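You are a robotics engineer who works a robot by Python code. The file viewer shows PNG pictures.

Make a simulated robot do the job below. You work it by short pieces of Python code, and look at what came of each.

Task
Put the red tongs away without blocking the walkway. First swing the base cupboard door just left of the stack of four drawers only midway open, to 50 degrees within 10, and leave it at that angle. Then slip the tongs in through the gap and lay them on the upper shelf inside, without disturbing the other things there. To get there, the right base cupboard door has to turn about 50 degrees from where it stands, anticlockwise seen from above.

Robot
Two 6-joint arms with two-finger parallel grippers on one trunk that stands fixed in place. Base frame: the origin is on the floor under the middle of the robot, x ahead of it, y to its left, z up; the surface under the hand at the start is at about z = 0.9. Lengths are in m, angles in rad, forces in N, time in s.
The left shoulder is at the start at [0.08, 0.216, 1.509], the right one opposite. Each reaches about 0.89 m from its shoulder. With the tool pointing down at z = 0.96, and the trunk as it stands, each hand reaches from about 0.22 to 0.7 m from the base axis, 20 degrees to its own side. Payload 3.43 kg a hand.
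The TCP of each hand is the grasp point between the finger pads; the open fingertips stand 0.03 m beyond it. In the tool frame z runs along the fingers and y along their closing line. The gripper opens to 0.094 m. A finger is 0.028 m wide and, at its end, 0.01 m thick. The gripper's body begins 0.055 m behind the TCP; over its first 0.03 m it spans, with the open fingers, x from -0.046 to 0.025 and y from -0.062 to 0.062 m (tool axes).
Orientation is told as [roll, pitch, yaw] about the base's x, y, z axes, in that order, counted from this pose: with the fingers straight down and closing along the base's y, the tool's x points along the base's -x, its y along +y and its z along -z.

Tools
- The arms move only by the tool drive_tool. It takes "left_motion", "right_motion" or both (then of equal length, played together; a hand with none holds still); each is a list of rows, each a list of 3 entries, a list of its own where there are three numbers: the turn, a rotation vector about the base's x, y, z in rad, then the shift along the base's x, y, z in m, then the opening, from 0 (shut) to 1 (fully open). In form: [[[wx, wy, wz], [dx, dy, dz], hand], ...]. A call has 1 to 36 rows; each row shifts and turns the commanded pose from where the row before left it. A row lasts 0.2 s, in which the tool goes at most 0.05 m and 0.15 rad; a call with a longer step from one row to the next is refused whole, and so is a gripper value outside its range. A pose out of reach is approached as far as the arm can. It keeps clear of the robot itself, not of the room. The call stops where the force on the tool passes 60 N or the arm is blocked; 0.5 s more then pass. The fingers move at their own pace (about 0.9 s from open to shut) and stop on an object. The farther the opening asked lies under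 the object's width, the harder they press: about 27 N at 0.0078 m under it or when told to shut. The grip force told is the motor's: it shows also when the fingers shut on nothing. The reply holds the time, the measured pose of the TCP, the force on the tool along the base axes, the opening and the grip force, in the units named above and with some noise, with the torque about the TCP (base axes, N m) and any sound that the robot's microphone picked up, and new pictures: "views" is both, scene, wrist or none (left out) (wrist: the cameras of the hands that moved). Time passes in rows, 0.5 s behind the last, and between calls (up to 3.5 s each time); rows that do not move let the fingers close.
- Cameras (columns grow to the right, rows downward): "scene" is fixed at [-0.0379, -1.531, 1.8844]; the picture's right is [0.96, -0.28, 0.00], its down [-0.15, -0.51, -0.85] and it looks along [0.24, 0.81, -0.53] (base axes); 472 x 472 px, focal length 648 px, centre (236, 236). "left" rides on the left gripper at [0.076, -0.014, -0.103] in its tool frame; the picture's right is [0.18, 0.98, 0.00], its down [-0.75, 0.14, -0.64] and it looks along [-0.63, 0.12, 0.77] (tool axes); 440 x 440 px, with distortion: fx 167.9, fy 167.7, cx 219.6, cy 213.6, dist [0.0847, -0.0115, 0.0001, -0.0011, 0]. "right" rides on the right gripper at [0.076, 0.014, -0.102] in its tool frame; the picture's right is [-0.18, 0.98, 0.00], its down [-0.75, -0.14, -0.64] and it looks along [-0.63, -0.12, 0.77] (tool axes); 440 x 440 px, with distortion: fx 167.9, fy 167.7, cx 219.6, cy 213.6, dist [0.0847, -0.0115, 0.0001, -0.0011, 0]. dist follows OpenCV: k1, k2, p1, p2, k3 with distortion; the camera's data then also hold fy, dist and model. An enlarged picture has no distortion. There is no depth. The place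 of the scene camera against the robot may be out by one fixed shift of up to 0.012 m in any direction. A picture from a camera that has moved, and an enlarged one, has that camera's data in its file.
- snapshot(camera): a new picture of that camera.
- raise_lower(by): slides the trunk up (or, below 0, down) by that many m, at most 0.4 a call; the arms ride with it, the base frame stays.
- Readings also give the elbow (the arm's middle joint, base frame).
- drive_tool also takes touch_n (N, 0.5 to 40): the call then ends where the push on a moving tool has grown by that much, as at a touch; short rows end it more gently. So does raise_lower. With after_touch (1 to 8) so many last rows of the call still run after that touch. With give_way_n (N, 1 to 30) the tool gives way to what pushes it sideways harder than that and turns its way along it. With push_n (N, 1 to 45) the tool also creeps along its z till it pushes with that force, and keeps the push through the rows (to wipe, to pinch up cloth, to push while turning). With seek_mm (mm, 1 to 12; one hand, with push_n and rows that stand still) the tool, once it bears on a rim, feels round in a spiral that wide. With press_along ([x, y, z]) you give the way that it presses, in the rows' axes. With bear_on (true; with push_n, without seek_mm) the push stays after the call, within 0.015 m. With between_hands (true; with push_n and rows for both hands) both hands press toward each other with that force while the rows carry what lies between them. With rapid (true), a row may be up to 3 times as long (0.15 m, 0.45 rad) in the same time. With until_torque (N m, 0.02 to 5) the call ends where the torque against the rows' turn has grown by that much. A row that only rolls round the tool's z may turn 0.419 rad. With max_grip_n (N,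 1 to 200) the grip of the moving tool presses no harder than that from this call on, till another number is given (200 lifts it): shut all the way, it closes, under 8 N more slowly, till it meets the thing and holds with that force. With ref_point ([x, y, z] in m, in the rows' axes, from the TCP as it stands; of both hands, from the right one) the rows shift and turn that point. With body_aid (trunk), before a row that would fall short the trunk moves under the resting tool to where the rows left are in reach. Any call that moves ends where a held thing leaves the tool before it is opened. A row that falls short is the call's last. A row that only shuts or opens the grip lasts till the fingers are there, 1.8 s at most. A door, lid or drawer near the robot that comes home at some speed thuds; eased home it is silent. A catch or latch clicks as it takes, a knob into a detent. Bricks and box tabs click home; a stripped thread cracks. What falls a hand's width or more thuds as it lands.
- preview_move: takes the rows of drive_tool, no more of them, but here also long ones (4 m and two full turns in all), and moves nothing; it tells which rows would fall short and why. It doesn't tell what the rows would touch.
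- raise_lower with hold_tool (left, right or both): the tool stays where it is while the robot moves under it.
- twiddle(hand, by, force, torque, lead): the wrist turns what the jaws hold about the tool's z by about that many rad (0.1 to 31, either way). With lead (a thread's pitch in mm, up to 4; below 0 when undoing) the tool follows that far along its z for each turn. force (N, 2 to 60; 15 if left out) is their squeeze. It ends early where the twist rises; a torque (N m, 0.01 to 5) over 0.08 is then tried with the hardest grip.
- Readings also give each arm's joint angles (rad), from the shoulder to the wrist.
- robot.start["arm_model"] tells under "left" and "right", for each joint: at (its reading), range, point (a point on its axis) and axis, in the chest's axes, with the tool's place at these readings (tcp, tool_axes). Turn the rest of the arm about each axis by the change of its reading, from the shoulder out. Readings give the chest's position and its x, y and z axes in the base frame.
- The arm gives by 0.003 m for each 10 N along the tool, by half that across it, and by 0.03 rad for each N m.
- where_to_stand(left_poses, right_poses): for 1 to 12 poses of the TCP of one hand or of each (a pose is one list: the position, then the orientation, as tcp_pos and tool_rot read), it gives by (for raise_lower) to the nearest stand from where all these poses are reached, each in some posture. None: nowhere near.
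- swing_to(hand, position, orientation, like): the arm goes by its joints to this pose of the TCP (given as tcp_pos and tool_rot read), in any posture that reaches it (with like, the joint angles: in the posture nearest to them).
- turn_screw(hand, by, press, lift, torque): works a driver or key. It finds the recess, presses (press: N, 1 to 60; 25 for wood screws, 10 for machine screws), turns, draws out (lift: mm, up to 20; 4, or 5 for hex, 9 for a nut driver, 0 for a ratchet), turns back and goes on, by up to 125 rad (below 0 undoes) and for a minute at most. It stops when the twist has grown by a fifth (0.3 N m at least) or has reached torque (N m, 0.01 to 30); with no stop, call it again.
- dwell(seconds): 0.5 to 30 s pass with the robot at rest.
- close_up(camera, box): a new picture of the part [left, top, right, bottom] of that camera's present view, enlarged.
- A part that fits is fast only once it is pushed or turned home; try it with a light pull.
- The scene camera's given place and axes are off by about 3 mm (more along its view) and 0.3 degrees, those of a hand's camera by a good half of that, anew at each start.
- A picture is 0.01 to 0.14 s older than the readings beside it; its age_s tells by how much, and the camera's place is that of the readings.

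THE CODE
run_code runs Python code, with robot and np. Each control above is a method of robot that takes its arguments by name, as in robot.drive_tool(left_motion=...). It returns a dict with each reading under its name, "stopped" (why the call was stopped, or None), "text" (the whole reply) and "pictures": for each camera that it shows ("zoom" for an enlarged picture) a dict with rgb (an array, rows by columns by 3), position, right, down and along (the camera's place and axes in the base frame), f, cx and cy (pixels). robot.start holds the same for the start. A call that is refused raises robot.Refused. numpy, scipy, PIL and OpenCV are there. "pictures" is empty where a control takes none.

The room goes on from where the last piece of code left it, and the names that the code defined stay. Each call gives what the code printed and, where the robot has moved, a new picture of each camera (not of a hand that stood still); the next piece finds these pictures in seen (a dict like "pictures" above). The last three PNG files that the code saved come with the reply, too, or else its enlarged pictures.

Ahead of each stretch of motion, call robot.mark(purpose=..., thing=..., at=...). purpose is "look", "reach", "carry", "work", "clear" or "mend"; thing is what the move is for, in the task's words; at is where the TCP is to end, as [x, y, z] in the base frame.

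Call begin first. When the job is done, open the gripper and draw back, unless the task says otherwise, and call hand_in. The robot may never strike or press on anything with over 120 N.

Request:
begin()

```text
The code runs in /workdir/runs/start0.
clock: 0.0
left_tcp_pos: [0.6206, 0.1539, 1.1321]
left_tool_rot: [0.001, -0.001, -0.001]
left_wrist_force: [-0.3, 0.2, -0.2]
left_wrist_torque: [-0.02, -0.02, 0.0]
left_gripper_width: 0.0942
left_grasp_force: 0.0
left_joint angles: [-0.113, 0.618, 0.0, 1.395, 0.0, -2.011, 0.113]
left_elbow: [0.3171, 0.1894, 1.234]
right_tcp_pos: [0.5571, -0.3113, 1.0861]
right_tool_rot: [0.0, 0.0, -0.001]
right_wrist_force: [0.2, 1.1, -0.4]
right_wrist_torque: [0.01, -0.03, -0.03]
right_gripper_width: 0.094
right_grasp_force: 0.0
right_joint angles: [0.201, 0.421, 0.0, 1.578, 0.0, -1.998, -0.201]
right_elbow: [0.2599, -0.2503, 1.1937]
trunk travel left (down, up): [-0.84, 0.0]
chest position: [-0.0004, 0.0007, 1.5083]
chest axes: [[1.0, 0.0, -0.0003], [0.0, 1.0, 0.0], [0.0003, 0.0, 1.0]]
at 0 s; pictures: scene, right, left
```

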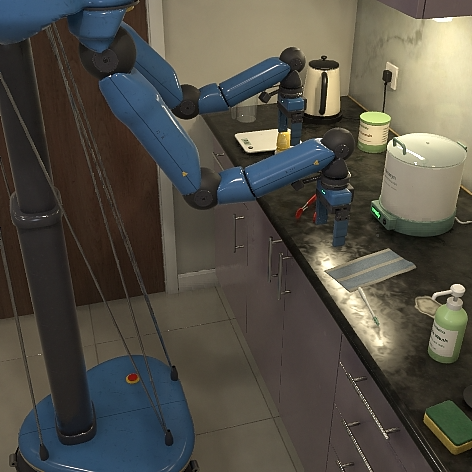

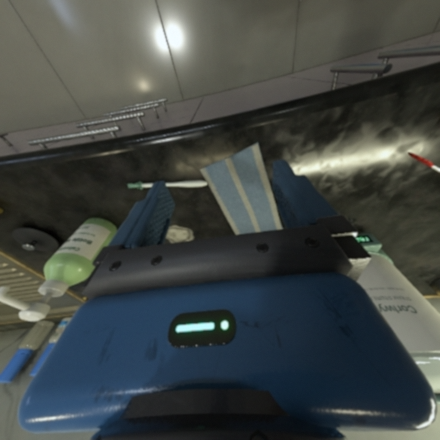

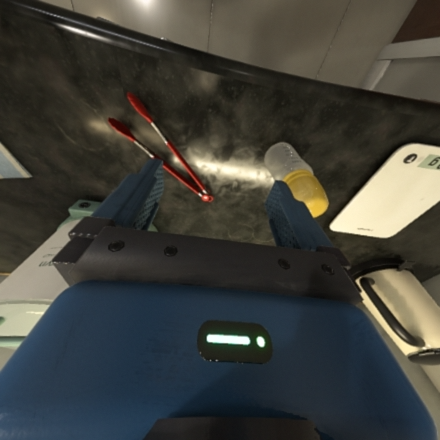

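```python
from PIL import Image
import cv2, json
s=robot.start
print({k:v for k,v in s.items() if k not in('pictures','text')})
for k,p in s['pictures'].items():
    print(k,{a:b for a,b in p.items() if a!='rgb'})
def save(p,name,scale=1):
    im=Image.fromarray(np.asarray(p['rgb']).astype(np.uint8))
    if scale!=1: im=im.resize((int(im.width*scale),int(im.height*scale)),Image.LANCZOS)
    im.save(name)
save(s['pictures']['scene'],'a.png',2)
z1=robot.close_up(camera='scene',box=[200,180,360,340])['pictures']['zoom']
z2=robot.close_up(camera='scene',box=[230,290,412,472])['pictures']['zoom']
save(z1,'z1.png',2);save(z2,'z2.png',2)
print(z1['rgb'].shape,{a:b for a,b in z1.items() if a!='rgb'})
```

```text
{'stopped': None, 'clock': 0.0, 'left_tcp_pos': [0.6206, 0.1539, 1.1321], 'left_tool_rot': [0.001, -0.001, -0.001], 'left_wrist_force': [-0.3, 0.2, -0.2], 'left_wrist_torque': [-0.02, -0.02, 0.0], 'left_gripper_width': 0.0942, 'left_grasp_force': 0.0, 'left_joint angles': [-0.113, 0.618, 0.0, 1.395, 0.0, -2.011, 0.113], 'left_elbow': [0.3171, 0.1894, 1.234], 'right_tcp_pos': [0.5571, -0.3113, 1.0861], 'right_tool_rot': [0.0, 0.0, -0.001], 'right_wrist_force': [0.2, 1.1, -0.4], 'right_wrist_torque': [0.01, -0.03, -0.03], 'right_gripper_width': 0.094, 'right_grasp_force': 0.0, 'right_joint angles': [0.201, 0.421, 0.0, 1.578, 0.0, -1.998, -0.201], 'right_elbow': [0.2599, -0.2503, 1.1937], 'trunk travel left (down, up)': [-0.84, 0.0], 'chest position': [-0.0004, 0.0007, 1.5083], 'chest axes': [[1.0, 0.0, -0.0003], [0.0, 1.0, 0.0], [0.0003, 0.0, 1.0]], 'arm_model': {'left': {'at': [-0.11397, 0.61785, 0.0, 1.39469, 0.0, -2.0101, 0.11397], 'range': [[-1.8675, 1.8675], [-1.15192, 2.16421], [0.0, 0.0], [0.03491, 2.56563], [-2.86234, 2.86234], [-2.00713, 2.00713], [-3.00197, 3.00197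]], 'point': [[0.0795, 0.2157, 0.1021], [0.0796, 0.2157, 0.0002], [0.1422, 0.2085, -0.0884], [0.3182, 0.1884, -0.2737], [0.4252, 0.1761, -0.2637], [0.6191, 0.1539, -0.1713], [0.6193, 0.1539, -0.2413]], 'axis': [[-0.0003, 0.0, 1.0], [-0.1137, -0.9935, 0.0], [0.0, 0.0, 0.0], [-0.1137, -0.9935, 0.0], [-0.898, 0.1028, -0.4278], [-0.1137, -0.9935, 0.0], [-0.0028, 0.0003, 1.0]], 'slides': [False, False, False, False, False, False, False], 'tcp': [0.6197, 0.1539, -0.3763], 'tool_axes': [[-1.0, 0.0, -0.0028], [0.0, 1.0, -0.0003], [0.0028, -0.0003, -1.0]]}, 'right': {'at': [0.20001, 0.42045, 0.0, 1.5783, -0.00017, -1.99875, -0.20001], 'range': [[-1.8675, 1.8675], [-1.15192, 2.16421], [0.0, 0.0], [0.03491, 2.56563], [-2.86234, 2.86234], [-2.00713, 2.00713], [-3.00197, 3.00197]], 'point': [[0.0795, -0.2156, 0.1021], [0.0796, -0.2156, 0.0002], [0.1231, -0.2244, -0.099], [0.2578, -0.2517, -0.3155], [0.3634, -0.2731, -0.3069], [0.5559, -0.3121, -0.2173], [0.556, -0.3121, -0.2873]], 'axis': [[0.0003, 0.0, -1.0], [-0.1986, -0.9801, 0.0], [0.0, 0.0, 0.0], [-0.1986, -0.9801, 0.0], [0.8916, -0.1807, 0.4153], [-0.1987, -0.9801, 0.0001], [0.0003, -0.0001, -1.0]], 'slides': [False, False, False, False, False, False, False], 'tcp': [0.556, -0.3121, -0.4223], 'tool_axes': [[-1.0, 0.0, -0.0003], [0.0, 1.0, -0.0001], [0.0003, -0.0001, -1.0]]}}}
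scene {'position': array([-0.0379, -1.531 ,  1.8844]), 'right': array([ 0.9601, -0.2797,  0.    ]), 'down': array([-0.1493, -0.5126, -0.8455]), 'along': array([ 0.2365,  0.8118, -0.5339]), 'f': 648.4, 'cx': 236.0, 'cy': 236.0, 'age_s': 0.05}
right {'position': array([ 0.4799, -0.2965,  1.1874]), 'right': array([ 0.184 ,  0.9829, -0.0011]), 'down': array([ 0.7543, -0.1405,  0.6414]), 'along': array([ 0.6303, -0.1188, -0.7672]), 'f': 167.9, 'cx': 219.6, 'cy': 213.6, 'fy': 167.7, 'dist': array([ 0.0847, -0.0115,  0.0001, -0.0011,  0.    ]), 'model': 'radial', 'age_s': 0.042}
left {'position': array([0.5441, 0.1407, 1.2339]), 'right': array([-0.1828,  0.9831,  0.    ]), 'down': array([0.7536, 0.1401, 0.6422]), 'along': array([ 0.6314,  0.1174, -0.7665]), 'f': 167.9, 'cx': 219.6, 'cy': 213.6, 'fy': 167.7, 'dist': array([ 0.0847, -0.0115,  0.0001, -0.0011,  0.    ]), 'model': 'radial', 'age_s': 0.036}
(472, 472, 3) {'position': array([-0.0379, -1.531 ,  1.8844]), 'right': array([ 0.9601, -0.2797,  0.    ]), 'down': array([-0.1493, -0.5126, -0.8455]), 'along': array([ 0.2365,  0.8118, -0.5339]), 'f': 1912.8, 'cx': 106.2, 'cy': 165.2, 'age_s': 0.05}
at 0 s; pictures: a.png, z1.png, z2.png
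```

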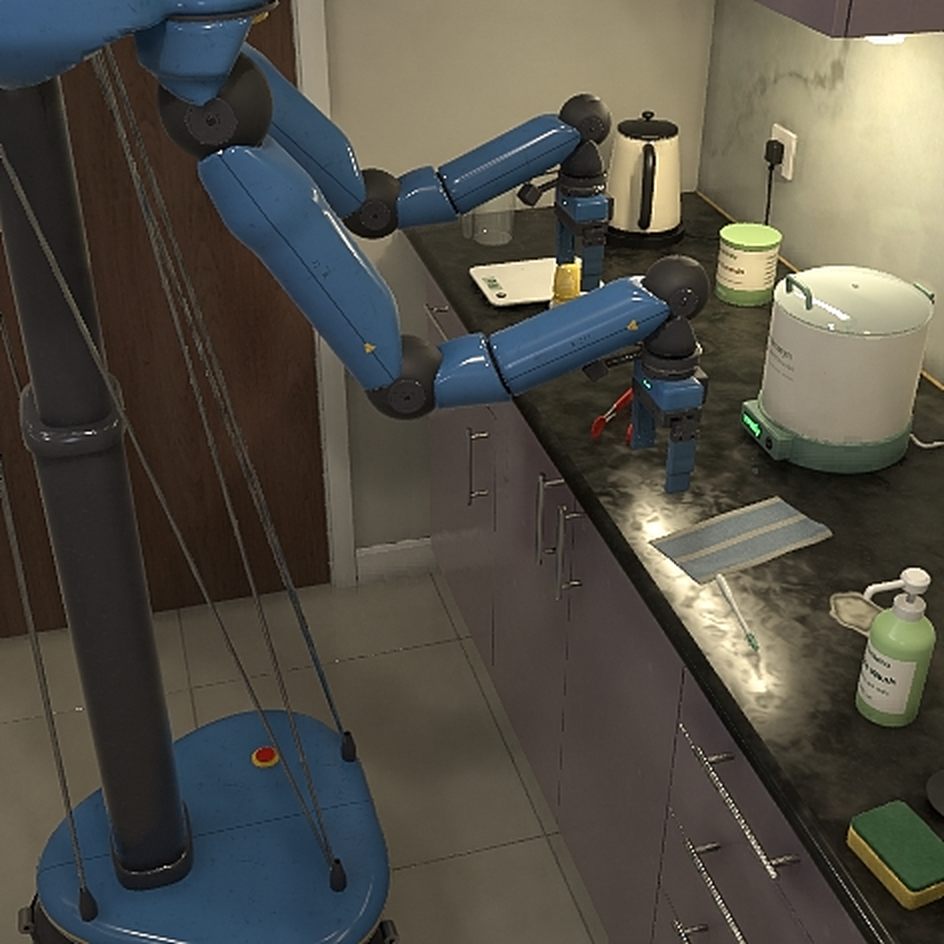

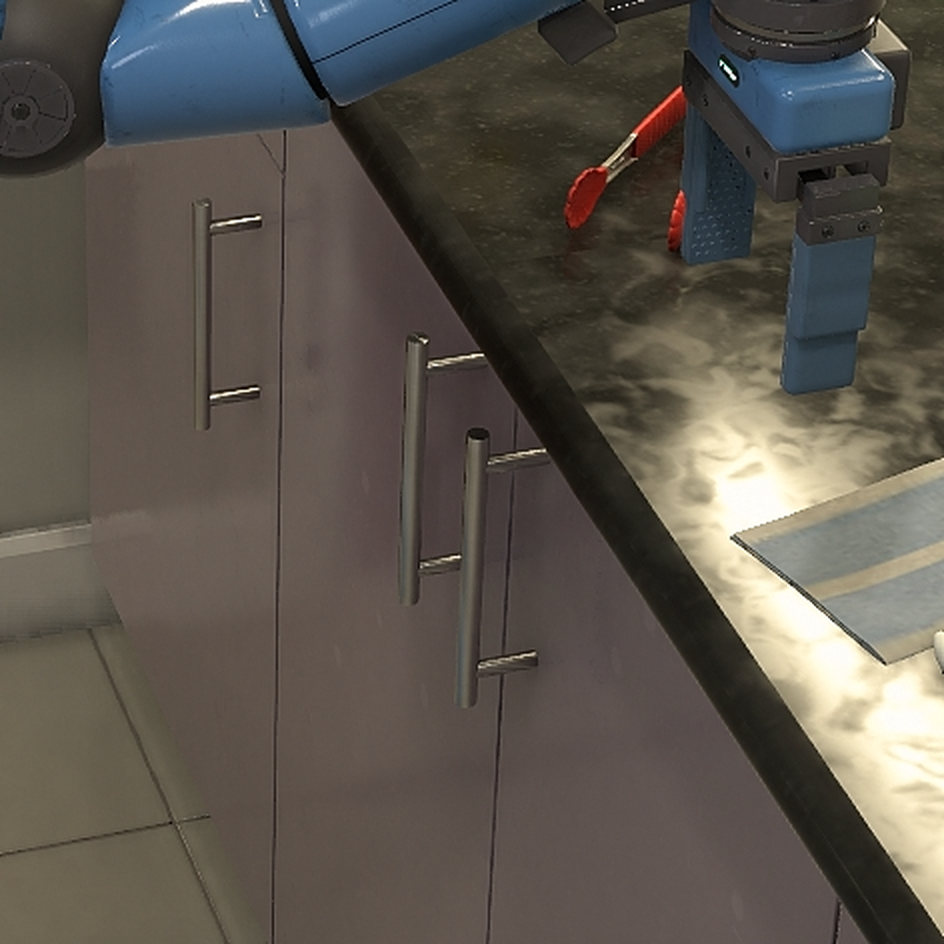

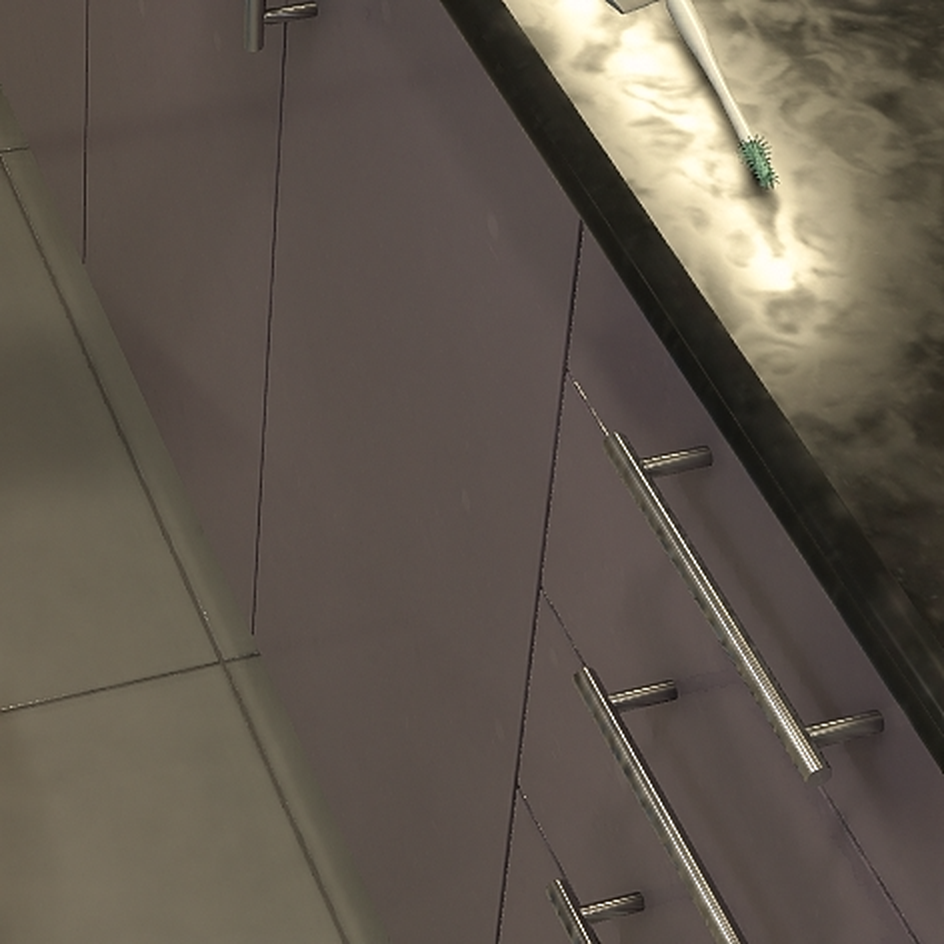

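```python
def ray(p,u,v):
    if 'dist' in p and p['dist'] is not None:
        K=np.array([[p['f'],0,p['cx']],[0,p.get('fy',p['f']),p['cy']],[0,0,1]])
        xy=cv2.undistortPointsIter(np.array([[[u,v]]],float),K,np.array(p['dist']),None,None,(3,100,1e-9))[0,0]
    else: xy=[(u-p['cx'])/p['f'],(v-p['cy'])/p.get('fy',p['f'])]
    d=np.array(p['along'])+xy[0]*np.array(p['right'])+xy[1]*np.array(p['down'])
    return np.array(p['position']),d/np.linalg.norm(d)
def plane(p,u,v,ax,val):
    o,d=ray(p,u,v); return o+d*(val-o[ax])/d[ax]
def tri(*rs):
    A=np.zeros((3,3));b=np.zeros(3)
    for o,d in rs:
        M=np.eye(3)-np.outer(d,d);A+=M;b+=M@o
    x=np.linalg.solve(A,b)
    return x,[round(float(np.linalg.norm(np.cross(x-o,d))),4) for o,d in rs]
def proj(p,X):
    X=np.array(X,float)-p['position']
    c=np.array([X@p['right'],X@p['down'],X@p['along']])
    x,y=c[0]/c[2],c[1]/c[2]
    if 'dist' in p and p['dist'] is not None:
        k1,k2,p1,p2,k3=p['dist'];r=x*x+y*y;k=1+k1*r+k2*r*r+k3*r**3
        x,y=x*k+2*p1*x*y+p2*(r+2*x*x),y*k+p1*(r+2*y*y)+2*p2*x*y
    return np.array([p['cx']+p['f']*x,p['cy']+p.get('fy',p['f'])*y])
np.set_printoptions(precision=4,suppress=True)
def zoom(cam,box,name,scale=2):
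    z=robot.close_up(camera=cam,box=box)['pictures']['zoom'];save(z,name,scale);return z
r1=zoom('right',[320,20,440,140],'r1.png')
r2=zoom('right',[110,50,250,190],'r2.png')
l1=zoom('left',[90,75,230,215],'l1.png')
print(r1['rgb'].shape)
```

```text
(440, 440, 3)
at 0 s; pictures: r1.png, r2.png, l1.png
```

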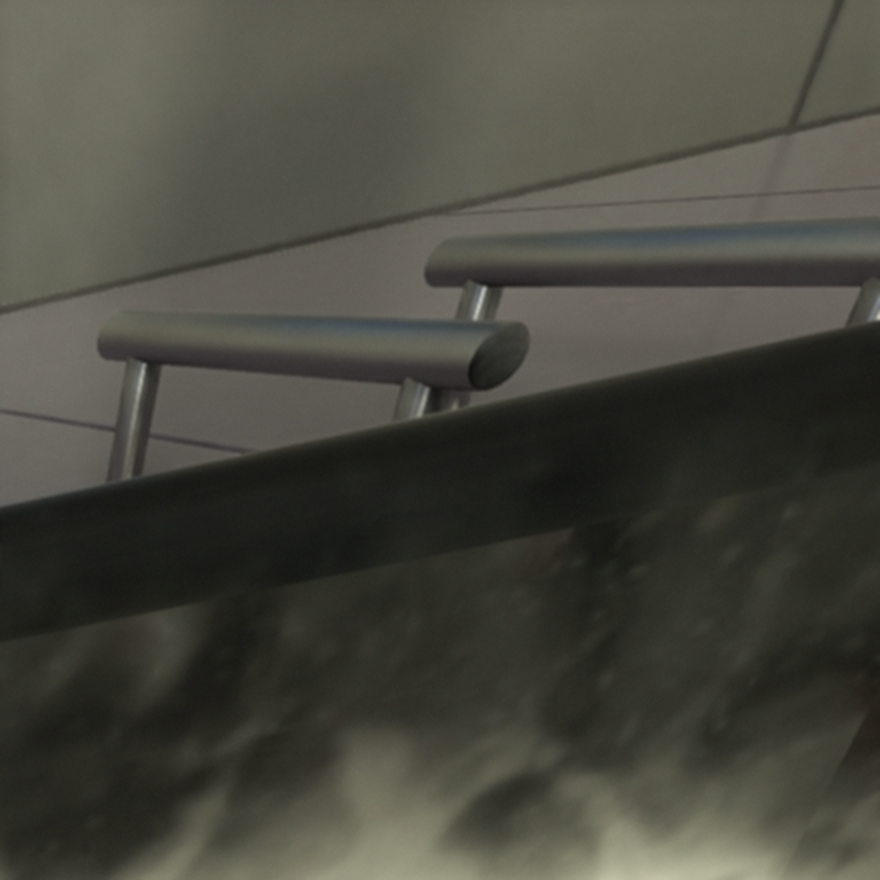

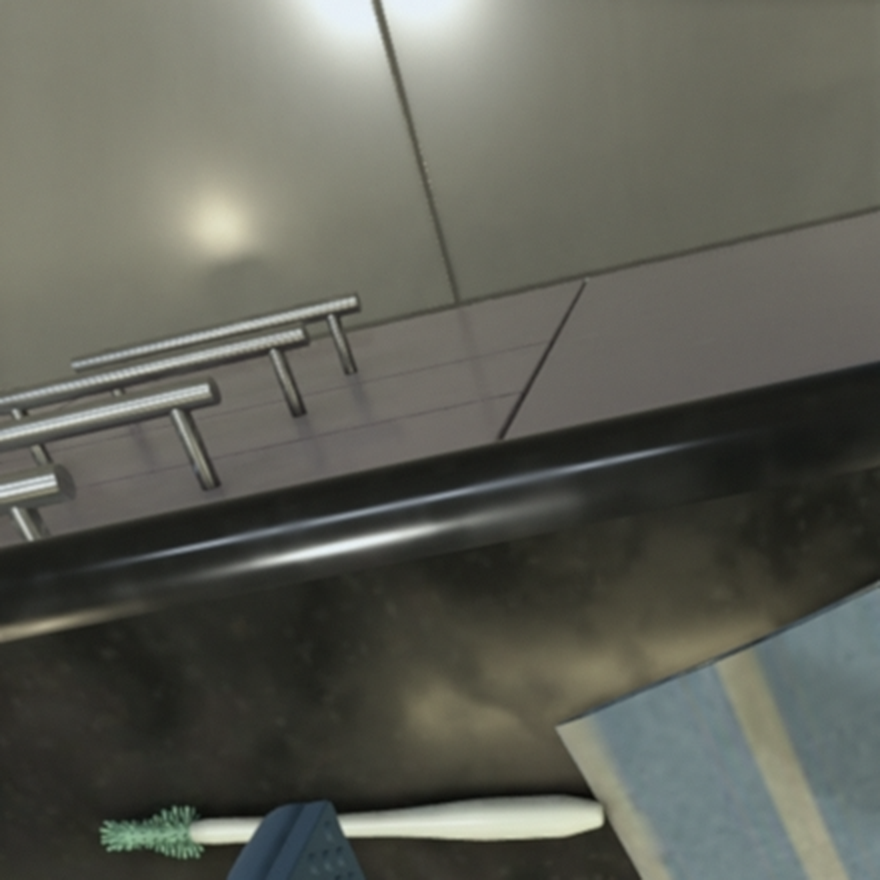

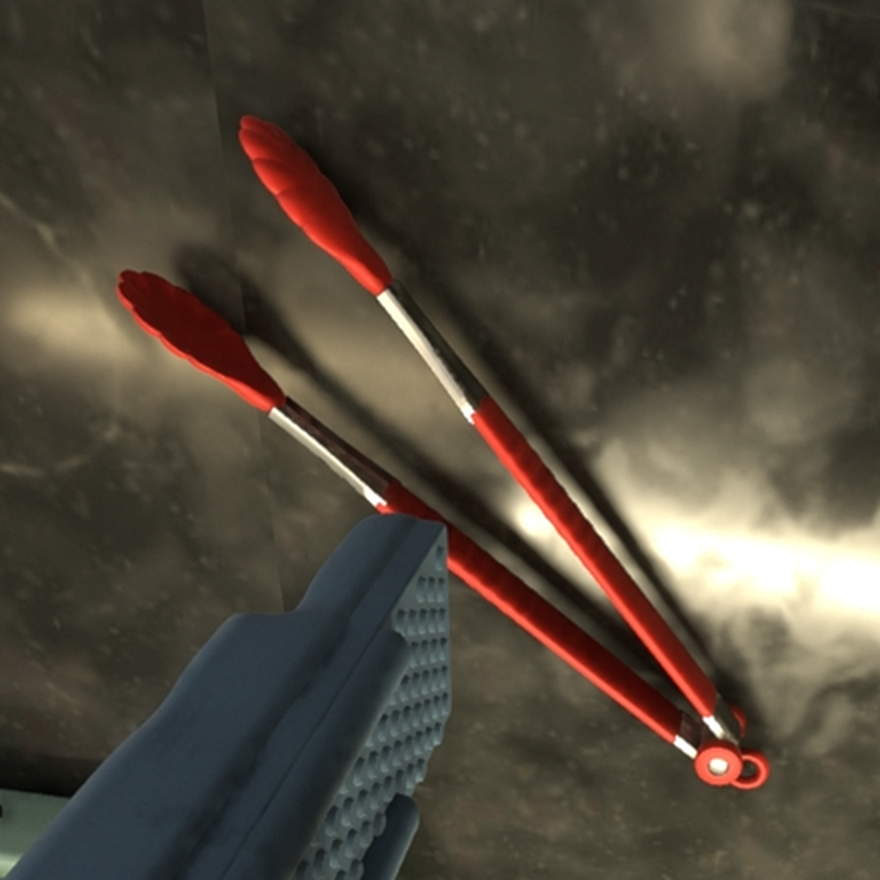

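```python
def R2(p,u,v,sc=2): return ray(p,(u+0.5)/sc-0.5,(v+0.5)/sc-0.5)
def P2(p,u,v,ax,val,sc=2): return plane(p,(u+0.5)/sc-0.5,(v+0.5)/sc-0.5,ax,val)
print('handle top',tri(R2(z1,478,434),R2(r1,499,355)))
print('handle bot',tri(R2(z1,465,703),R2(r1,112,335)))
print('L handle bot',tri(R2(z1,408,600),R2(r1,440,262)))
print('lower post-bar',tri(R2(z1,478,669),R2(r1,143,362)))
print('drawer 2 handle left end',tri(R2(z2,584,673),R2(r2,213,393)))
print('drawer 2 post base',tri(R2(z2,674,689),R2(r2,210,485)))
print('drawer 1 handle left end',tri(R2(z2,613,437),R2(r2,66,482)))
print('drawer 3 post base',tri(R2(z2,641,900),R2(r2,297,413)))
print('gap 2-3',tri(R2(z2,541,588),R2(r2,520,393)))
print('gap 2-3',tri(R2(z2,518,786),R2(r2,520,393)))
print('tong tip',tri(R2(z1,574,226),R2(l1,246,120)))
print('tong neck',tri(R2(z1,603,172),R2(l1,386,289)))
print('tong grip start',tri(R2(z1,637,142),R2(l1,480,410)))
for z in (0.9,0.915,0.93):
  print(z,[P2(l1,u,v,2,z) for u,v in [(246,120),(122,275),(718,766),(765,770)]])
```

```text
handle top (array([ 0.5381, -0.035 ,  0.814 ]), [0.0014, 0.0014])
handle bot (array([ 0.5363, -0.0397,  0.6476]), [0.0019, 0.0019])
L handle bot (array([0.5367, 0.0553, 0.6472]), [0.0017, 0.0017])
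lower post-bar (array([ 0.5428, -0.0389,  0.6681]), [0.0017, 0.0017])
drawer 2 handle left end (array([ 0.5361, -0.5246,  0.63  ]), [0.0032, 0.0032])
drawer 2 post base (array([ 0.5731, -0.5446,  0.6288]), [0.0022, 0.0022])
drawer 1 handle left end (array([ 0.536 , -0.5232,  0.7845]), [0.0027, 0.0027])
drawer 3 post base (array([ 0.5721, -0.5449,  0.4754]), [0.0023, 0.0023])
gap 2-3 (array([ 0.5741, -0.4011,  0.5505]), [0.0029, 0.0029])
gap 2-3 (array([ 0.5802, -0.4189,  0.4174]), [0.0175, 0.0175])
tong tip (array([0.6011, 0.0076, 0.9017]), [0.0015, 0.0015])
tong neck (array([0.6309, 0.0424, 0.9095]), [0.0027, 0.0027])
tong grip start (array([0.6585, 0.0666, 0.9096]), [0.0021, 0.0021])
0.9 [array([0.603 , 0.0064, 0.9   ]), array([ 0.6458, -0.0318,  0.9   ]), array([0.7769, 0.1488, 0.9   ]), array([0.7755, 0.166 , 0.9   ])]
0.915 [array([0.6003, 0.0124, 0.915 ]), array([ 0.6412, -0.0241,  0.915 ]), array([0.7665, 0.1484, 0.915 ]), array([0.7651, 0.1649, 0.915 ])]
0.93 [array([0.5977, 0.0185, 0.93  ]), array([ 0.6366, -0.0163,  0.93  ]), array([0.756, 0.148, 0.93 ]), array([0.7547, 0.1637, 0.93  ])]
at 0 s; pictures: none, as the robot has not moved
```

```python
X=0.573
for n,p,u,v in [('mid gap',z1,515,420),('mid gap',z1,489,930),('mid gap bottom',z2,253,634),('hinge gap',z2,581,225),('hinge gap',z2,499,935),('left gap',z1,285,135),('left gap',z2,84,262),('post base',z1,535,659),('r2 hinge',r2,500,438),('r2 hinge',r2,586,281),('r1 mid',r1,0,410),('r1 mid',r1,245,452)]:
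    print(n,P2(p,u,v,0,X))
sc=s['pictures']['scene']
print('counter edge',[P2(z2,u,v,2,0.9) for u,v in [(500,0),(944,625)]],[P2(z2,u,v,2,0.862) for u,v in [(441,0),(944,768)]])
print('base front',[P2(sc,u,v,2,zz) for zz in(0.2,0.3) for u,v in [(388,860),(350,745),(300,712),(380,925)]])
a=zoom('scene',[0,300,236,472],'a.png')
b=zoom('scene',[270,90,470,290],'b.png')
c=zoom('left',[0,0,440,440],'c.png')
```

```text
mid gap [0.573  0.0075 0.7894]
mid gap [0.573  0.0077 0.4431]
mid gap bottom [0.573  0.0112 0.0843]
hinge gap [ 0.573  -0.3958  0.7962]
hinge gap [ 0.573  -0.3945  0.2619]
left gap [0.573  0.409  0.7415]
left gap [0.573  0.4165 0.0843]
post base [ 0.573  -0.0379  0.6679]
r2 hinge [ 0.573  -0.3947  0.6737]
r2 hinge [ 0.573  -0.3961  0.1332]
r1 mid [ 0.573  -0.0039  0.4835]
r1 mid [ 0.573  -0.0059  0.673 ]
counter edge [array([ 0.545 , -0.3412,  0.9   ]), array([ 0.5528, -0.7577,  0.9   ])] [array([ 0.539 , -0.2869,  0.862 ]), array([ 0.5398, -0.792 ,  0.862 ])]
base front [array([ 0.2391, -0.0815,  0.2   ]), array([0.233 , 0.1982, 0.2   ]), array([0.1603, 0.3103, 0.2   ]), array([ 0.1977, -0.2043,  0.2   ]), array([ 0.2226, -0.1676,  0.3   ]), array([0.2169, 0.0956, 0.3   ]), array([0.1486, 0.201 , 0.3   ]), array([ 0.1837, -0.2831,  0.3   ])]
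at 0 s; pictures: a.png, b.png, c.png
```

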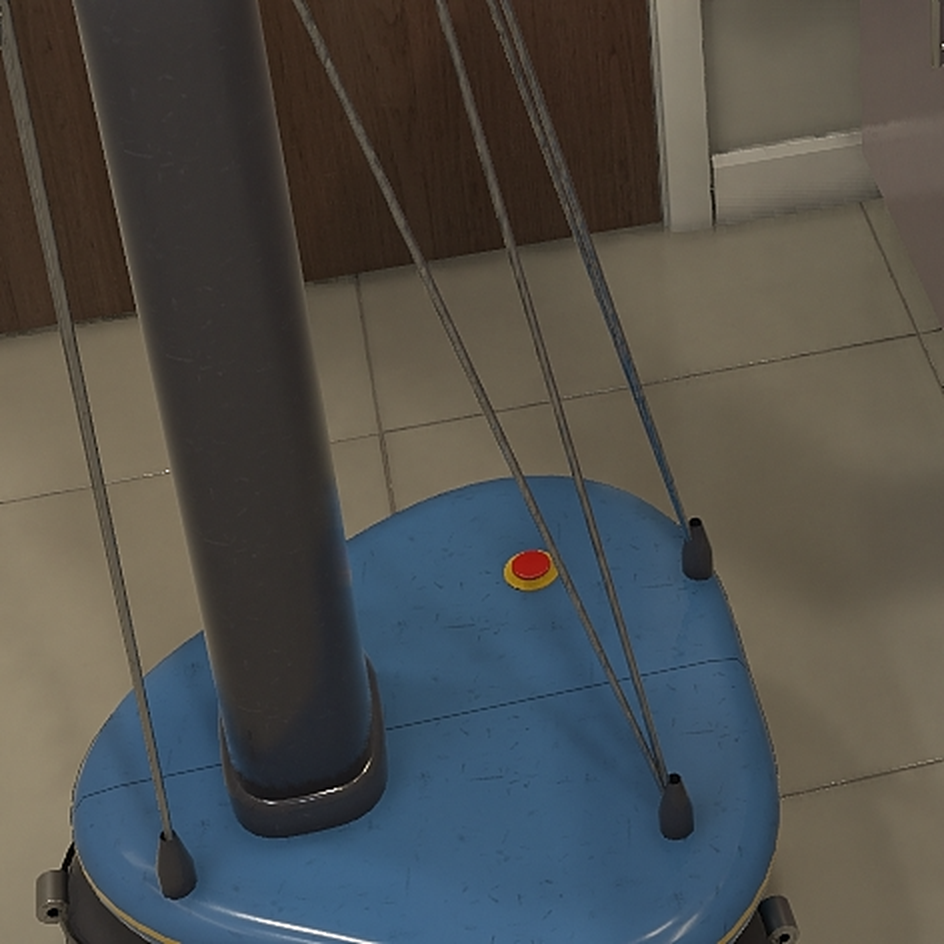

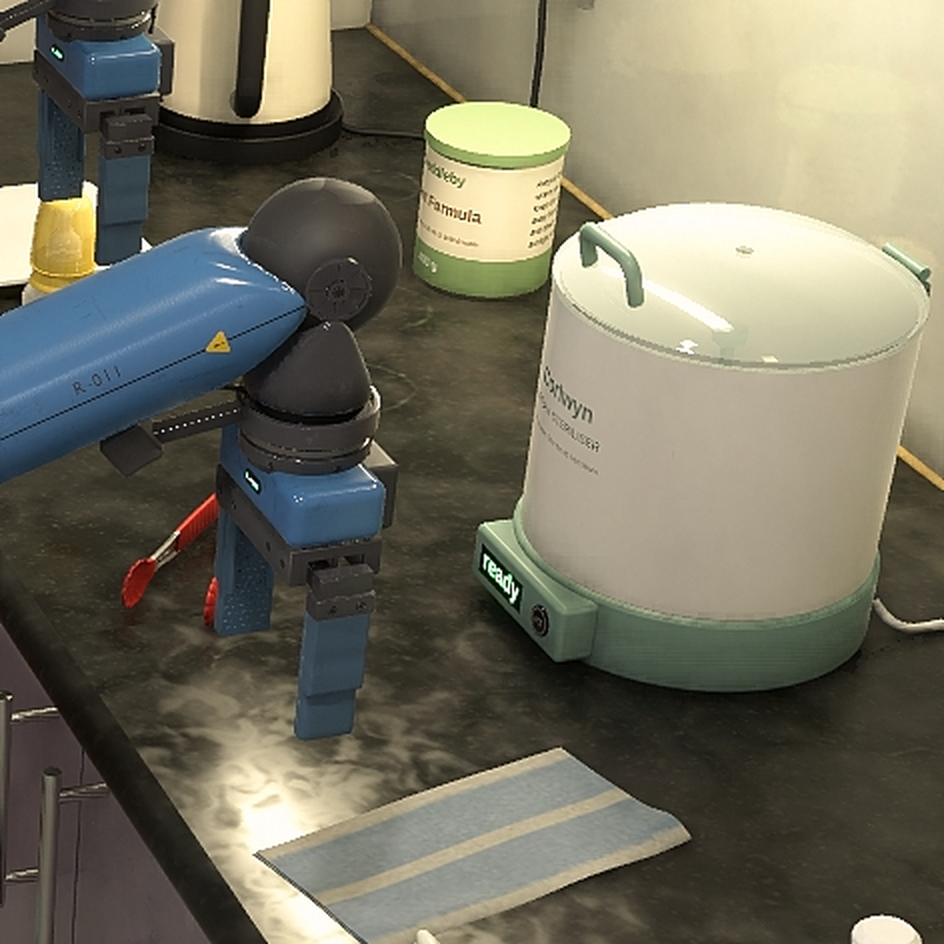

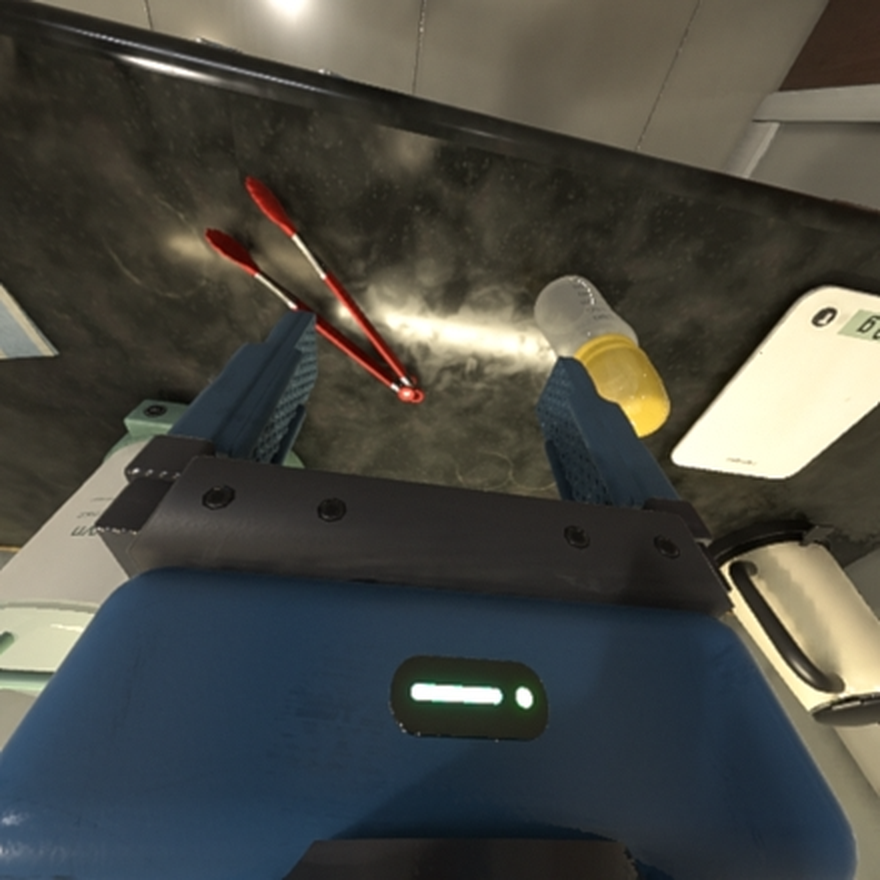

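```python
from scipy.spatial.transform import Rotation as Ro
from scipy.optimize import least_squares
R0=np.diag([-1.,1,-1])
def RM(rpy): return Ro.from_euler('xyz',rpy).as_matrix()@R0
def RPY(R): return Ro.from_matrix(R@R0.T).as_euler('xyz')
AM=s['arm_model']
def fk(h,q,cz):
    m=AM[h];R=np.eye(3);t=np.zeros(3);pts=[]
    for i in range(7):
        p=np.array(m['point'][i]);a=np.array(m['axis'][i])
        pts.append(R@p+t)
        Ri=Ro.from_rotvec(a*(q[i]-m['at'][i])).as_matrix()
        t=R@(p-Ri@p)+t;R=R@Ri
    off=np.array([0,0,cz])
    return R@np.array(m['tcp'])+t+off,R@np.array(m['tool_axes']).T,np.array(pts)+off
def ik(h,pos,R,cz,q0):
    idx=[0,1,3,4,5,6];rg=np.array(AM[h]['range'])[idx]
    def f(x):
        q=np.zeros(7);q[idx]=x
        p,Rq,_=fk(h,q,cz)
        return np.r_[p-pos,0.2*Ro.from_matrix(Rq@R.T).as_rotvec()]
    r=least_squares(f,np.clip(np.array(q0)[idx],rg[:,0]+1e-4,rg[:,1]-1e-4),bounds=(rg[:,0],rg[:,1]))
    q=np.zeros(7);q[idx]=r.x
    return q,np.linalg.norm(r.fun)
print(fk('right',s['right_joint angles'],1.5083)[0])
print('column',P2(a,305,790,1,0.0),'anchors',P2(a,677,810,2,0.27),P2(a,697,555,2,0.27),P2(a,177,875,2,0.27),'cable top',P2(sc,100,55,1,0.0))
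H=np.array([0.58,-0.39,0]);B=np.array([0.537,-0.038,0.75])
D=np.radians
def Rz(a): return Ro.from_rotvec([0,0,a]).as_matrix()
for cz in (1.38,1.28):
  for tilt in (50,60):
    for y0,y1 in((0,50),(-10,40),(15,30)):
        q=s['right_joint angles'];poses=[]
        print('cz',cz,'tilt',tilt,'yaw',y0,y1)
        for k in range(6):
            P=H+Rz(D(10*k))@(B-H);rpy=[0,-D(tilt),D(y0+(y1-y0)*k/5)]
            q,e=ik('right',P,RM(rpy),cz,q);poses.append([*map(float,P),*map(float,rpy)])
            if k in(0,5): print('  ',q.round(2),round(e,4),'elbow',fk('right',q,cz)[2][3].round(3))
        if cz==1.38: print(robot.where_to_stand(right_poses=poses)['text'])
```

```text
[ 0.5563 -0.3126  1.0862]
column [-0.1344  0.      0.2128] anchors [ 0.146  -0.1536  0.27  ] [0.2173 0.1156 0.27  ] [-0.231  -0.1083  0.27  ] cable top [-0.0252 -0.      1.5054]
cz 1.38 tilt 50 yaw 0 50
   [-0.53  0.07  0.    1.17 -0.78 -0.58  1.06] 0.0 elbow [ 0.132 -0.184  1.021]
   [ 0.78 -0.48  0.    1.64  0.89 -1.37 -1.94] 0.0 elbow [-0.015 -0.122  1.041]
by: None
cz 1.38 tilt 50 yaw -10 40
   [-0.59  0.12  0.    1.1  -0.91 -0.74  1.31] 0.0 elbow [ 0.146 -0.171  1.025]
   [ 0.78 -0.54  0.    1.67  0.94 -1.23 -1.87] 0.0 elbow [-0.03  -0.106  1.05 ]
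by: None
cz 1.38 tilt 50 yaw 15 30
   [-0.42  0.03  0.    1.22 -0.32 -0.4   0.4 ] 0.0 elbow [ 0.122 -0.197  1.019]
   [ 0.73 -0.6   0.    1.7   1.01 -1.04 -1.77] 0.0 elbow [-0.051 -0.099  1.061]
by: None
cz 1.38 tilt 60 yaw 0 50
   [-0.57  0.06  0.    1.07 -1.27 -0.51  1.54] 0.0 elbow [ 0.13  -0.184  1.021]
   [ 0.92 -0.42  0.    1.5  -2.13  1.5   1.04] 0.0 elbow [ 0.01  -0.124  1.035]
by: None
cz 1.38 tilt 60 yaw -10 40
   [-0.64  0.13  0.    0.99 -1.28 -0.71  1.68] 0.0 elbow [ 0.146 -0.167  1.025]
   [ 0.96 -0.5   0.    1.54 -2.07  1.38  1.07] 0.0 elbow [-0.001 -0.102  1.044]
by: None
cz 1.38 tilt 60 yaw 15 30
   [-0.43  0.01  0.    1.13 -0.97 -0.18  1.05] 0.0 elbow [ 0.117 -0.198  1.018]
   [ 0.96 -0.56  0.    1.57 -1.99  1.23  1.1 ] 0.0 elbow [-0.014 -0.083  1.054]
by: None
cz 1.28 tilt 50 yaw 0 50
   [-0.53 -0.02  0.    1.59 -0.54 -0.85  0.74] 0.0 elbow [ 0.107 -0.2    0.917]
   [ 0.78 -0.58  0.    2.03  0.87 -1.56 -1.72] 0.0 elbow [-0.039 -0.098  0.956]
cz 1.28 tilt 50 yaw -10 40
   [-0.59  0.03  0.    1.54 -0.69 -0.99  0.99] 0.0 elbow [ 0.119 -0.189  0.919]
   [ 0.78 -0.65  0.    2.06  0.89 -1.4  -1.64] 0.0 elbow [-0.056 -0.081  0.97 ]
cz 1.28 tilt 50 yaw 15 30
   [-0.42 -0.05  0.    1.63 -0.19 -0.72  0.24] 0.0 elbow [ 0.095 -0.209  0.916]
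   [ 0.73 -0.73  0.    2.09  0.9  -1.19 -1.53] 0.0 elbow [-0.08  -0.074  0.985]
cz 1.28 tilt 60 yaw 0 50
   [-0.57 -0.05  0.    1.54 -0.82 -0.69  0.99] 0.0 elbow [ 0.095 -0.206  0.916]
   [ 0.92 -0.55  0.    1.92  1.01 -1.66 -1.86] 0.0 elbow [-0.015 -0.091  0.951]
cz 1.28 tilt 60 yaw -10 40
   [-0.64  0.    0.    1.48 -0.95 -0.88  1.22] 0.0 elbow [ 0.11  -0.193  0.918]
   [ 0.96 -0.63  0.    1.95  1.04 -1.52 -1.82] 0.0 elbow [-0.026 -0.066  0.965]
cz 1.28 tilt 60 yaw 15 30
   [-0.43 -0.1   0.    1.58 -0.33 -0.47  0.38] 0.0 elbow [ 0.081 -0.215  0.916]
   [ 0.96 -0.71  0.    1.98  1.08 -1.35 -1.79] 0.0 elbow [-0.04  -0.046  0.981]
at 0 s; pictures: scene
```

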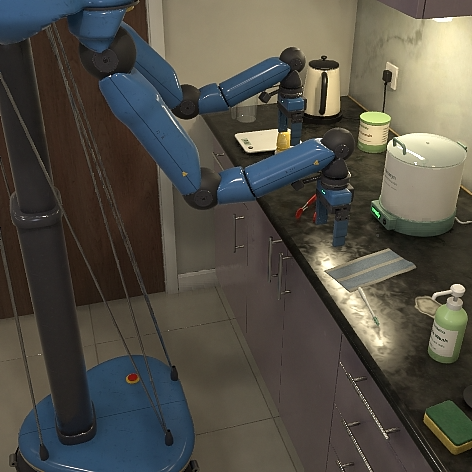

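```python
import time
def wts(h,poses):
    r=robot.where_to_stand(**{h+'_poses':[[float(x) for x in p] for p in poses]})
    return r.get('by',r['text'])
t0=time.time()
for ang in (0,30,40,50):
    P=H+Rz(D(ang))@(B-H)
    for tilt in (50,70,90):
        print(ang,tilt,[(y,wts('right',[[*P,0,-D(tilt),D(ang+y)]])) for y in (-40,-20,0,20,40)])
    print(time.time()-t0)
```

```text
0 50 [(-40, -0.3), (-20, -0.3), (0, -0.2), (20, -0.2), (40, -0.2)]
0 70 [(-40, -0.4), (-20, -0.3), (0, -0.3), (20, -0.3), (40, -0.3)]
0 90 [(-40, -0.5), (-20, -0.4), (0, -0.3), (20, -0.3), (40, -0.3)]
1.8026785850524902
30 50 [(-40, -0.2), (-20, -0.1), (0, -0.1), (20, -0.2), (40, -0.2)]
30 70 [(-40, -0.2), (-20, -0.2), (0, -0.2), (20, -0.2), (40, -0.2)]
30 90 [(-40, -0.3), (-20, -0.3), (0, -0.3), (20, -0.3), (40, -0.3)]
3.4816813468933105
40 50 [(-40, -0.1), (-20, -0.1), (0, -0.1), (20, -0.1), (40, -0.2)]
40 70 [(-40, -0.2), (-20, -0.2), (0, None), (20, -0.1), (40, -0.2)]
40 90 [(-40, -0.3), (-20, -0.3), (0, None), (20, None), (40, -0.3)]
5.207911968231201
50 50 [(-40, -0.1), (-20, None), (0, 0.0), (20, None), (40, -0.2)]
50 70 [(-40, None), (-20, None), (0, None), (20, -0.1), (40, -0.8)]
50 90 [(-40, -0.3), (-20, -0.3), (0, None), (20, -0.6), (40, -0.7)]
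7.281599760055542
at 0 s; pictures: scene
```

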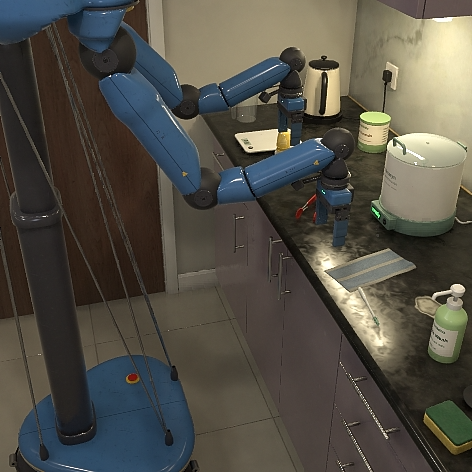

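```python
cur=dict(s)
def pose(h): return np.array(cur[h+'_tcp_pos']),RM(cur[h+'_tool_rot'])
def rows_from(p0,Ra,wps):
    out=[]
    for p,R,g in wps:
        out.append([[float(x) for x in Ro.from_matrix(R@Ra.T).as_rotvec()],[float(x) for x in np.array(p)-p0],float(g)])
        p0,Ra=np.array(p),R
    return out
P=H+Rz(D(50))@(B-H)
for tilt,y in((50,0),(50,20),(60,30)):
    r=robot.preview_move(right_motion=rows_from(*pose('right'),[(P+[0,0,0.2],RM([0,-D(tilt),D(50+y)]),1)]))
    print(r['text'])
for z in (0.70,0.76):
  for tilt in (45,55,65):
    out=[]
    for y0,y1 in ((0,0),(10,10),(20,20),(20,30),(20,40),(20,50)):
        poses=[]
        for k in range(6):
            P=H+Rz(D(10*k))@(B-H);P[2]=z
            poses.append([*P,0,-D(tilt),D(10*k+y0+(y1-y0)*k/5)])
        out.append((y0,y1,wts('right',poses),wts('right',poses[-1:])))
    print(z,tilt,out)
```

```text
right hand would fall short: row 1 (row 1: the arm would meet the robot's body; short by 0.105 m and 0.384 rad; the last pose is in reach with the trunk moved by -0.7 m; with body_aid the robot looks for a place from which the rows are in reach)
right hand would fall short: row 1 (row 1: the arm would meet the robot's body; short by 0.084 m and 0.384 rad; the last pose is in reach with the trunk moved by -0.65 m; with body_aid the robot looks for a place from which the rows are in reach)
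right hand would fall short: row 1 (row 1: the arm would meet the robot's body; short by 0.065 m and 0.332 rad; the last pose is in reach with the trunk moved by -0.6 m; with body_aid the robot looks for a place from which the rows are in reach)
0.7 45 [(0, 0, None, None), (10, 10, None, None), (20, 20, None, -0.1), (20, 30, None, -0.1), (20, 40, -0.2, -0.2), (20, 50, -0.2, -0.2)]
0.7 55 [(0, 0, None, None), (10, 10, None, -0.1), (20, 20, None, -0.1), (20, 30, None, -0.1), (20, 40, -0.2, -0.2), (20, 50, -0.2, -0.2)]
0.7 65 [(0, 0, None, -0.1), (10, 10, None, -0.1), (20, 20, None, None), (20, 30, -0.2, -0.2), (20, 40, -0.2, -0.8), (20, 50, -0.2, -0.8)]
0.76 45 [(0, 0, None, None), (10, 10, None, 0.0), (20, 20, None, 0.0), (20, 30, None, 0.0), (20, 40, -0.1, -0.1), (20, 50, -0.2, -0.2)]
0.76 55 [(0, 0, None, 0.0), (10, 10, None, None), (20, 20, None, None), (20, 30, -0.1, -0.1), (20, 40, -0.2, -0.2), (20, 50, -0.1, -0.8)]
0.76 65 [(0, 0, None, None), (10, 10, None, None), (20, 20, -0.1, -0.1), (20, 30, -0.1, -0.8), (20, 40, -0.1, -0.8), (20, 50, -0.1, -0.8)]
at 0 s; pictures: scene
```

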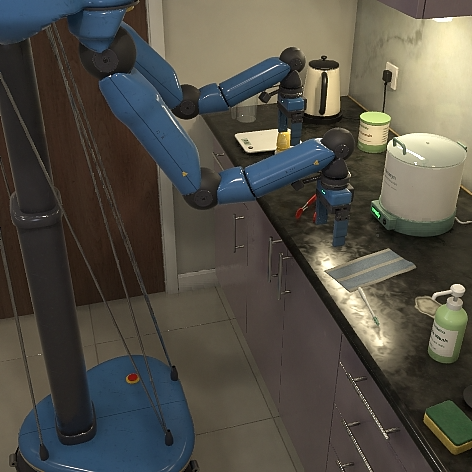

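```python
from scipy.spatial.transform import Slerp
from scipy.ndimage import gaussian_filter1d
cmd={h:[*pose(h),1.0] for h in('left','right')}
def path(h,wps,n=None,v=0.035,w=0.11,ease=True,start=None):
    """wps: (pos,R,grip); returns list of poses, eased at both ends"""
    p0,Ra,g0=start or cmd[h]
    P=[np.array(p0)]+[np.array(x[0],float) for x in wps];Rs=[Ra]+[x[1] for x in wps];G=[g0]+[x[2] for x in wps]
    L=[max(np.linalg.norm(P[i+1]-P[i])/v,Ro.from_matrix(Rs[i+1]@Rs[i].T).magnitude()/w,1e-3) for i in range(len(wps))]
    T=np.r_[0,np.cumsum(L)]
    if n is None: n=int(np.ceil(T[-1]))+(2 if ease else 0)
    wt=np.ones(n)
    if ease and n>=4: wt[[0,-1]]=0.35;wt[[1,-2]]=0.75
    t=np.minimum(np.cumsum(wt)/wt.sum()*T[-1],T[-1])
    sl=Slerp(T,Ro.from_matrix(Rs));P=np.array(P)
    return [(np.array([np.interp(x,T,P[:,i]) for i in range(3)]),sl(x).as_matrix(),float(np.interp(x,T,G))) for x in t]
def mk(h,ps): return rows_from(cmd[h][0],cmd[h][1],ps)
def upd(r):
    for k,v in r.items():
        if k not in('pictures',): cur[k]=v
    return r
def go(paths,**kw):
    r=robot.drive_tool(**{h+'_motion':mk(h,ps) for h,ps in paths.items()},**kw);upd(r)
    for h,ps in paths.items():
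        cmd[h]=list(ps[-1])
        if r['stopped'] or 'give_way_n' in kw or np.linalg.norm(pose(h)[0]-ps[-1][0])>0.006: cmd[h]=[*pose(h),ps[-1][2]]
    print(r['text']);return r
def prev(paths): print(robot.preview_move(**{h+'_motion':mk(h,ps) for h,ps in paths.items()})['text'])
def trace(h,ps,cz,q=None,every=3):
    q=q if q is not None else cur[h+'_joint angles']
    for i,(p,R,g) in enumerate(ps):
        q,e=ik(h,p,R,cz,q);pts=fk(h,q,cz)[2]
        if i%every==0 or i==len(ps)-1: print(i,p.round(3),q.round(2),round(e,4),'elb',pts[3].round(3),'wr',pts[5].round(3))
    return q
Rg=RM([0,-D(60),D(20)]);B=np.array([0.537,-0.038,0.735])
pre=B-0.08*Rg[:,2]
up=np.array([0,0,0.2])
pr=path('right',[(pre+up,Rg,0.42)],n=13)
pl=path('left',[(np.array([0.41,0.08,0.96])+up,RM([0,-D(45),D(-30)]),1.0)],n=13)
prev({'left':pl,'right':pr})
q=trace('right',pr,1.508);trace('left',pl,1.508)
arc=[]
for k in range(11):
    R=RM([0,-D(60),D(20+7*k)]);arc.append((H+Rz(D(5*k))@(B-H)-0.01*R[:,2],R,0))
trace('right',arc,1.308,q,1);
```

```text
every row is in reach
0 [ 0.554 -0.303  1.083] [ 0.19  0.39  0.    1.61  0.01 -1.97 -0.19] 0.0 elb [ 0.25  -0.248  1.188] wr [ 0.548 -0.305  1.288]
3 [ 0.534 -0.242  1.055] [ 0.1   0.16  0.    1.83  0.09 -1.71 -0.16] 0.0 elb [ 0.173 -0.225  1.156] wr [ 0.476 -0.255  1.252]
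6 [ 0.511 -0.175  1.026] [-0.03 -0.08  0.    1.93  0.13 -1.3  -0.14] 0.0 elb [ 0.089 -0.215  1.144] wr [ 0.403 -0.204  1.198]
9 [ 0.488 -0.108  0.996] [-0.22 -0.24  0.    1.88  0.09 -0.79 -0.08] 0.0 elb [ 0.03  -0.227  1.147] wr [ 0.341 -0.156  1.131]
12 [ 0.472 -0.062  0.975] [-0.39 -0.29  0.    1.74 -0.09 -0.41  0.11] 0.0 elb [ 0.017 -0.241  1.15 ] wr [ 0.305 -0.122  1.077]
0 [0.614 0.152 1.133] [-0.12  0.59  0.    1.45  0.   -2.01  0.1 ] 0.0012 elb [0.31  0.188 1.228] wr [0.609 0.153 1.337]
3 [0.562 0.133 1.14 ] [-0.15  0.37  0.    1.82  0.04 -1.98  0.03] 0.0 elb [0.244 0.19  1.184] wr [0.52  0.148 1.34 ]
6 [0.506 0.114 1.147] [-0.2   0.14  0.    2.13  0.09 -1.85 -0.04] 0.0 elb [0.167 0.198 1.155] wr [0.427 0.147 1.334]
9 [0.449 0.094 1.155] [-0.25 -0.1   0.    2.36  0.13 -1.64 -0.12] 0.0 elb [0.081 0.215 1.144] wr [0.34  0.149 1.319]
12 [0.41 0.08 1.16] [-0.3  -0.28  0.    2.48  0.16 -1.42 -0.18] 0.0 elb [0.017 0.235 1.15 ] wr [0.284 0.152 1.305]
0 [ 0.529 -0.041  0.74 ] [-0.38 -0.1   0.    1.46 -0.09 -0.32  0.11] 0.0 elb [ 0.081 -0.215  0.944] wr [ 0.362 -0.102  0.842]
1 [ 0.499 -0.047  0.74 ] [-0.33 -0.18  0.    1.54  0.39 -0.34 -0.44] 0.0 elb [ 0.054 -0.224  0.945] wr [ 0.341 -0.128  0.842]
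2 [ 0.469 -0.056  0.74 ] [-0.25 -0.24  0.    1.6   0.76 -0.44 -0.89] 0.0 elb [ 0.029 -0.228  0.948] wr [ 0.322 -0.155  0.842]
3 [ 0.441 -0.067  0.74 ] [-0.14 -0.3   0.    1.64  0.97 -0.61 -1.19] 0.0 elb [ 0.009 -0.226  0.951] wr [ 0.307 -0.183  0.842]
4 [ 0.413 -0.08   0.74 ] [-0.02 -0.34  0.    1.67  1.07 -0.81 -1.4 ] 0.0 elb [-0.005 -0.217  0.954] wr [ 0.295 -0.212  0.843]
5 [ 0.387 -0.096  0.74 ] [ 0.13 -0.36  0.    1.68  1.1  -1.03 -1.55] 0.0 elb [-0.011 -0.204  0.956] wr [ 0.285 -0.242  0.843]
6 [ 0.363 -0.114  0.74 ] [ 0.27 -0.36  0.    1.68  1.09 -1.26 -1.68] 0.0 elb [-0.009 -0.191  0.956] wr [ 0.279 -0.271  0.843]
7 [ 0.34  -0.134  0.74 ] [ 0.41 -0.34  0.    1.67  1.05 -1.49 -1.8 ] 0.0 elb [ 0.001 -0.182  0.954] wr [ 0.276 -0.3    0.843]
8 [ 0.319 -0.156  0.74 ] [ 0.52 -0.31  0.    1.65  0.99 -1.69 -1.91] 0.0 elb [ 0.015 -0.179  0.952] wr [ 0.276 -0.329  0.843]
9 [ 0.3  -0.18  0.74] [ 0.62 -0.26  0.    1.61  0.92 -1.87 -2.03] 0.0 elb [ 0.032 -0.182  0.949] wr [ 0.278 -0.356  0.843]
10 [ 0.283 -0.205  0.74 ] [ 0.69 -0.21  0.    1.57  0.84 -2.01 -2.15] 0.0022 elb [ 0.048 -0.19   0.946] wr [ 0.282 -0.381  0.842]
at 0 s; pictures: scene
```

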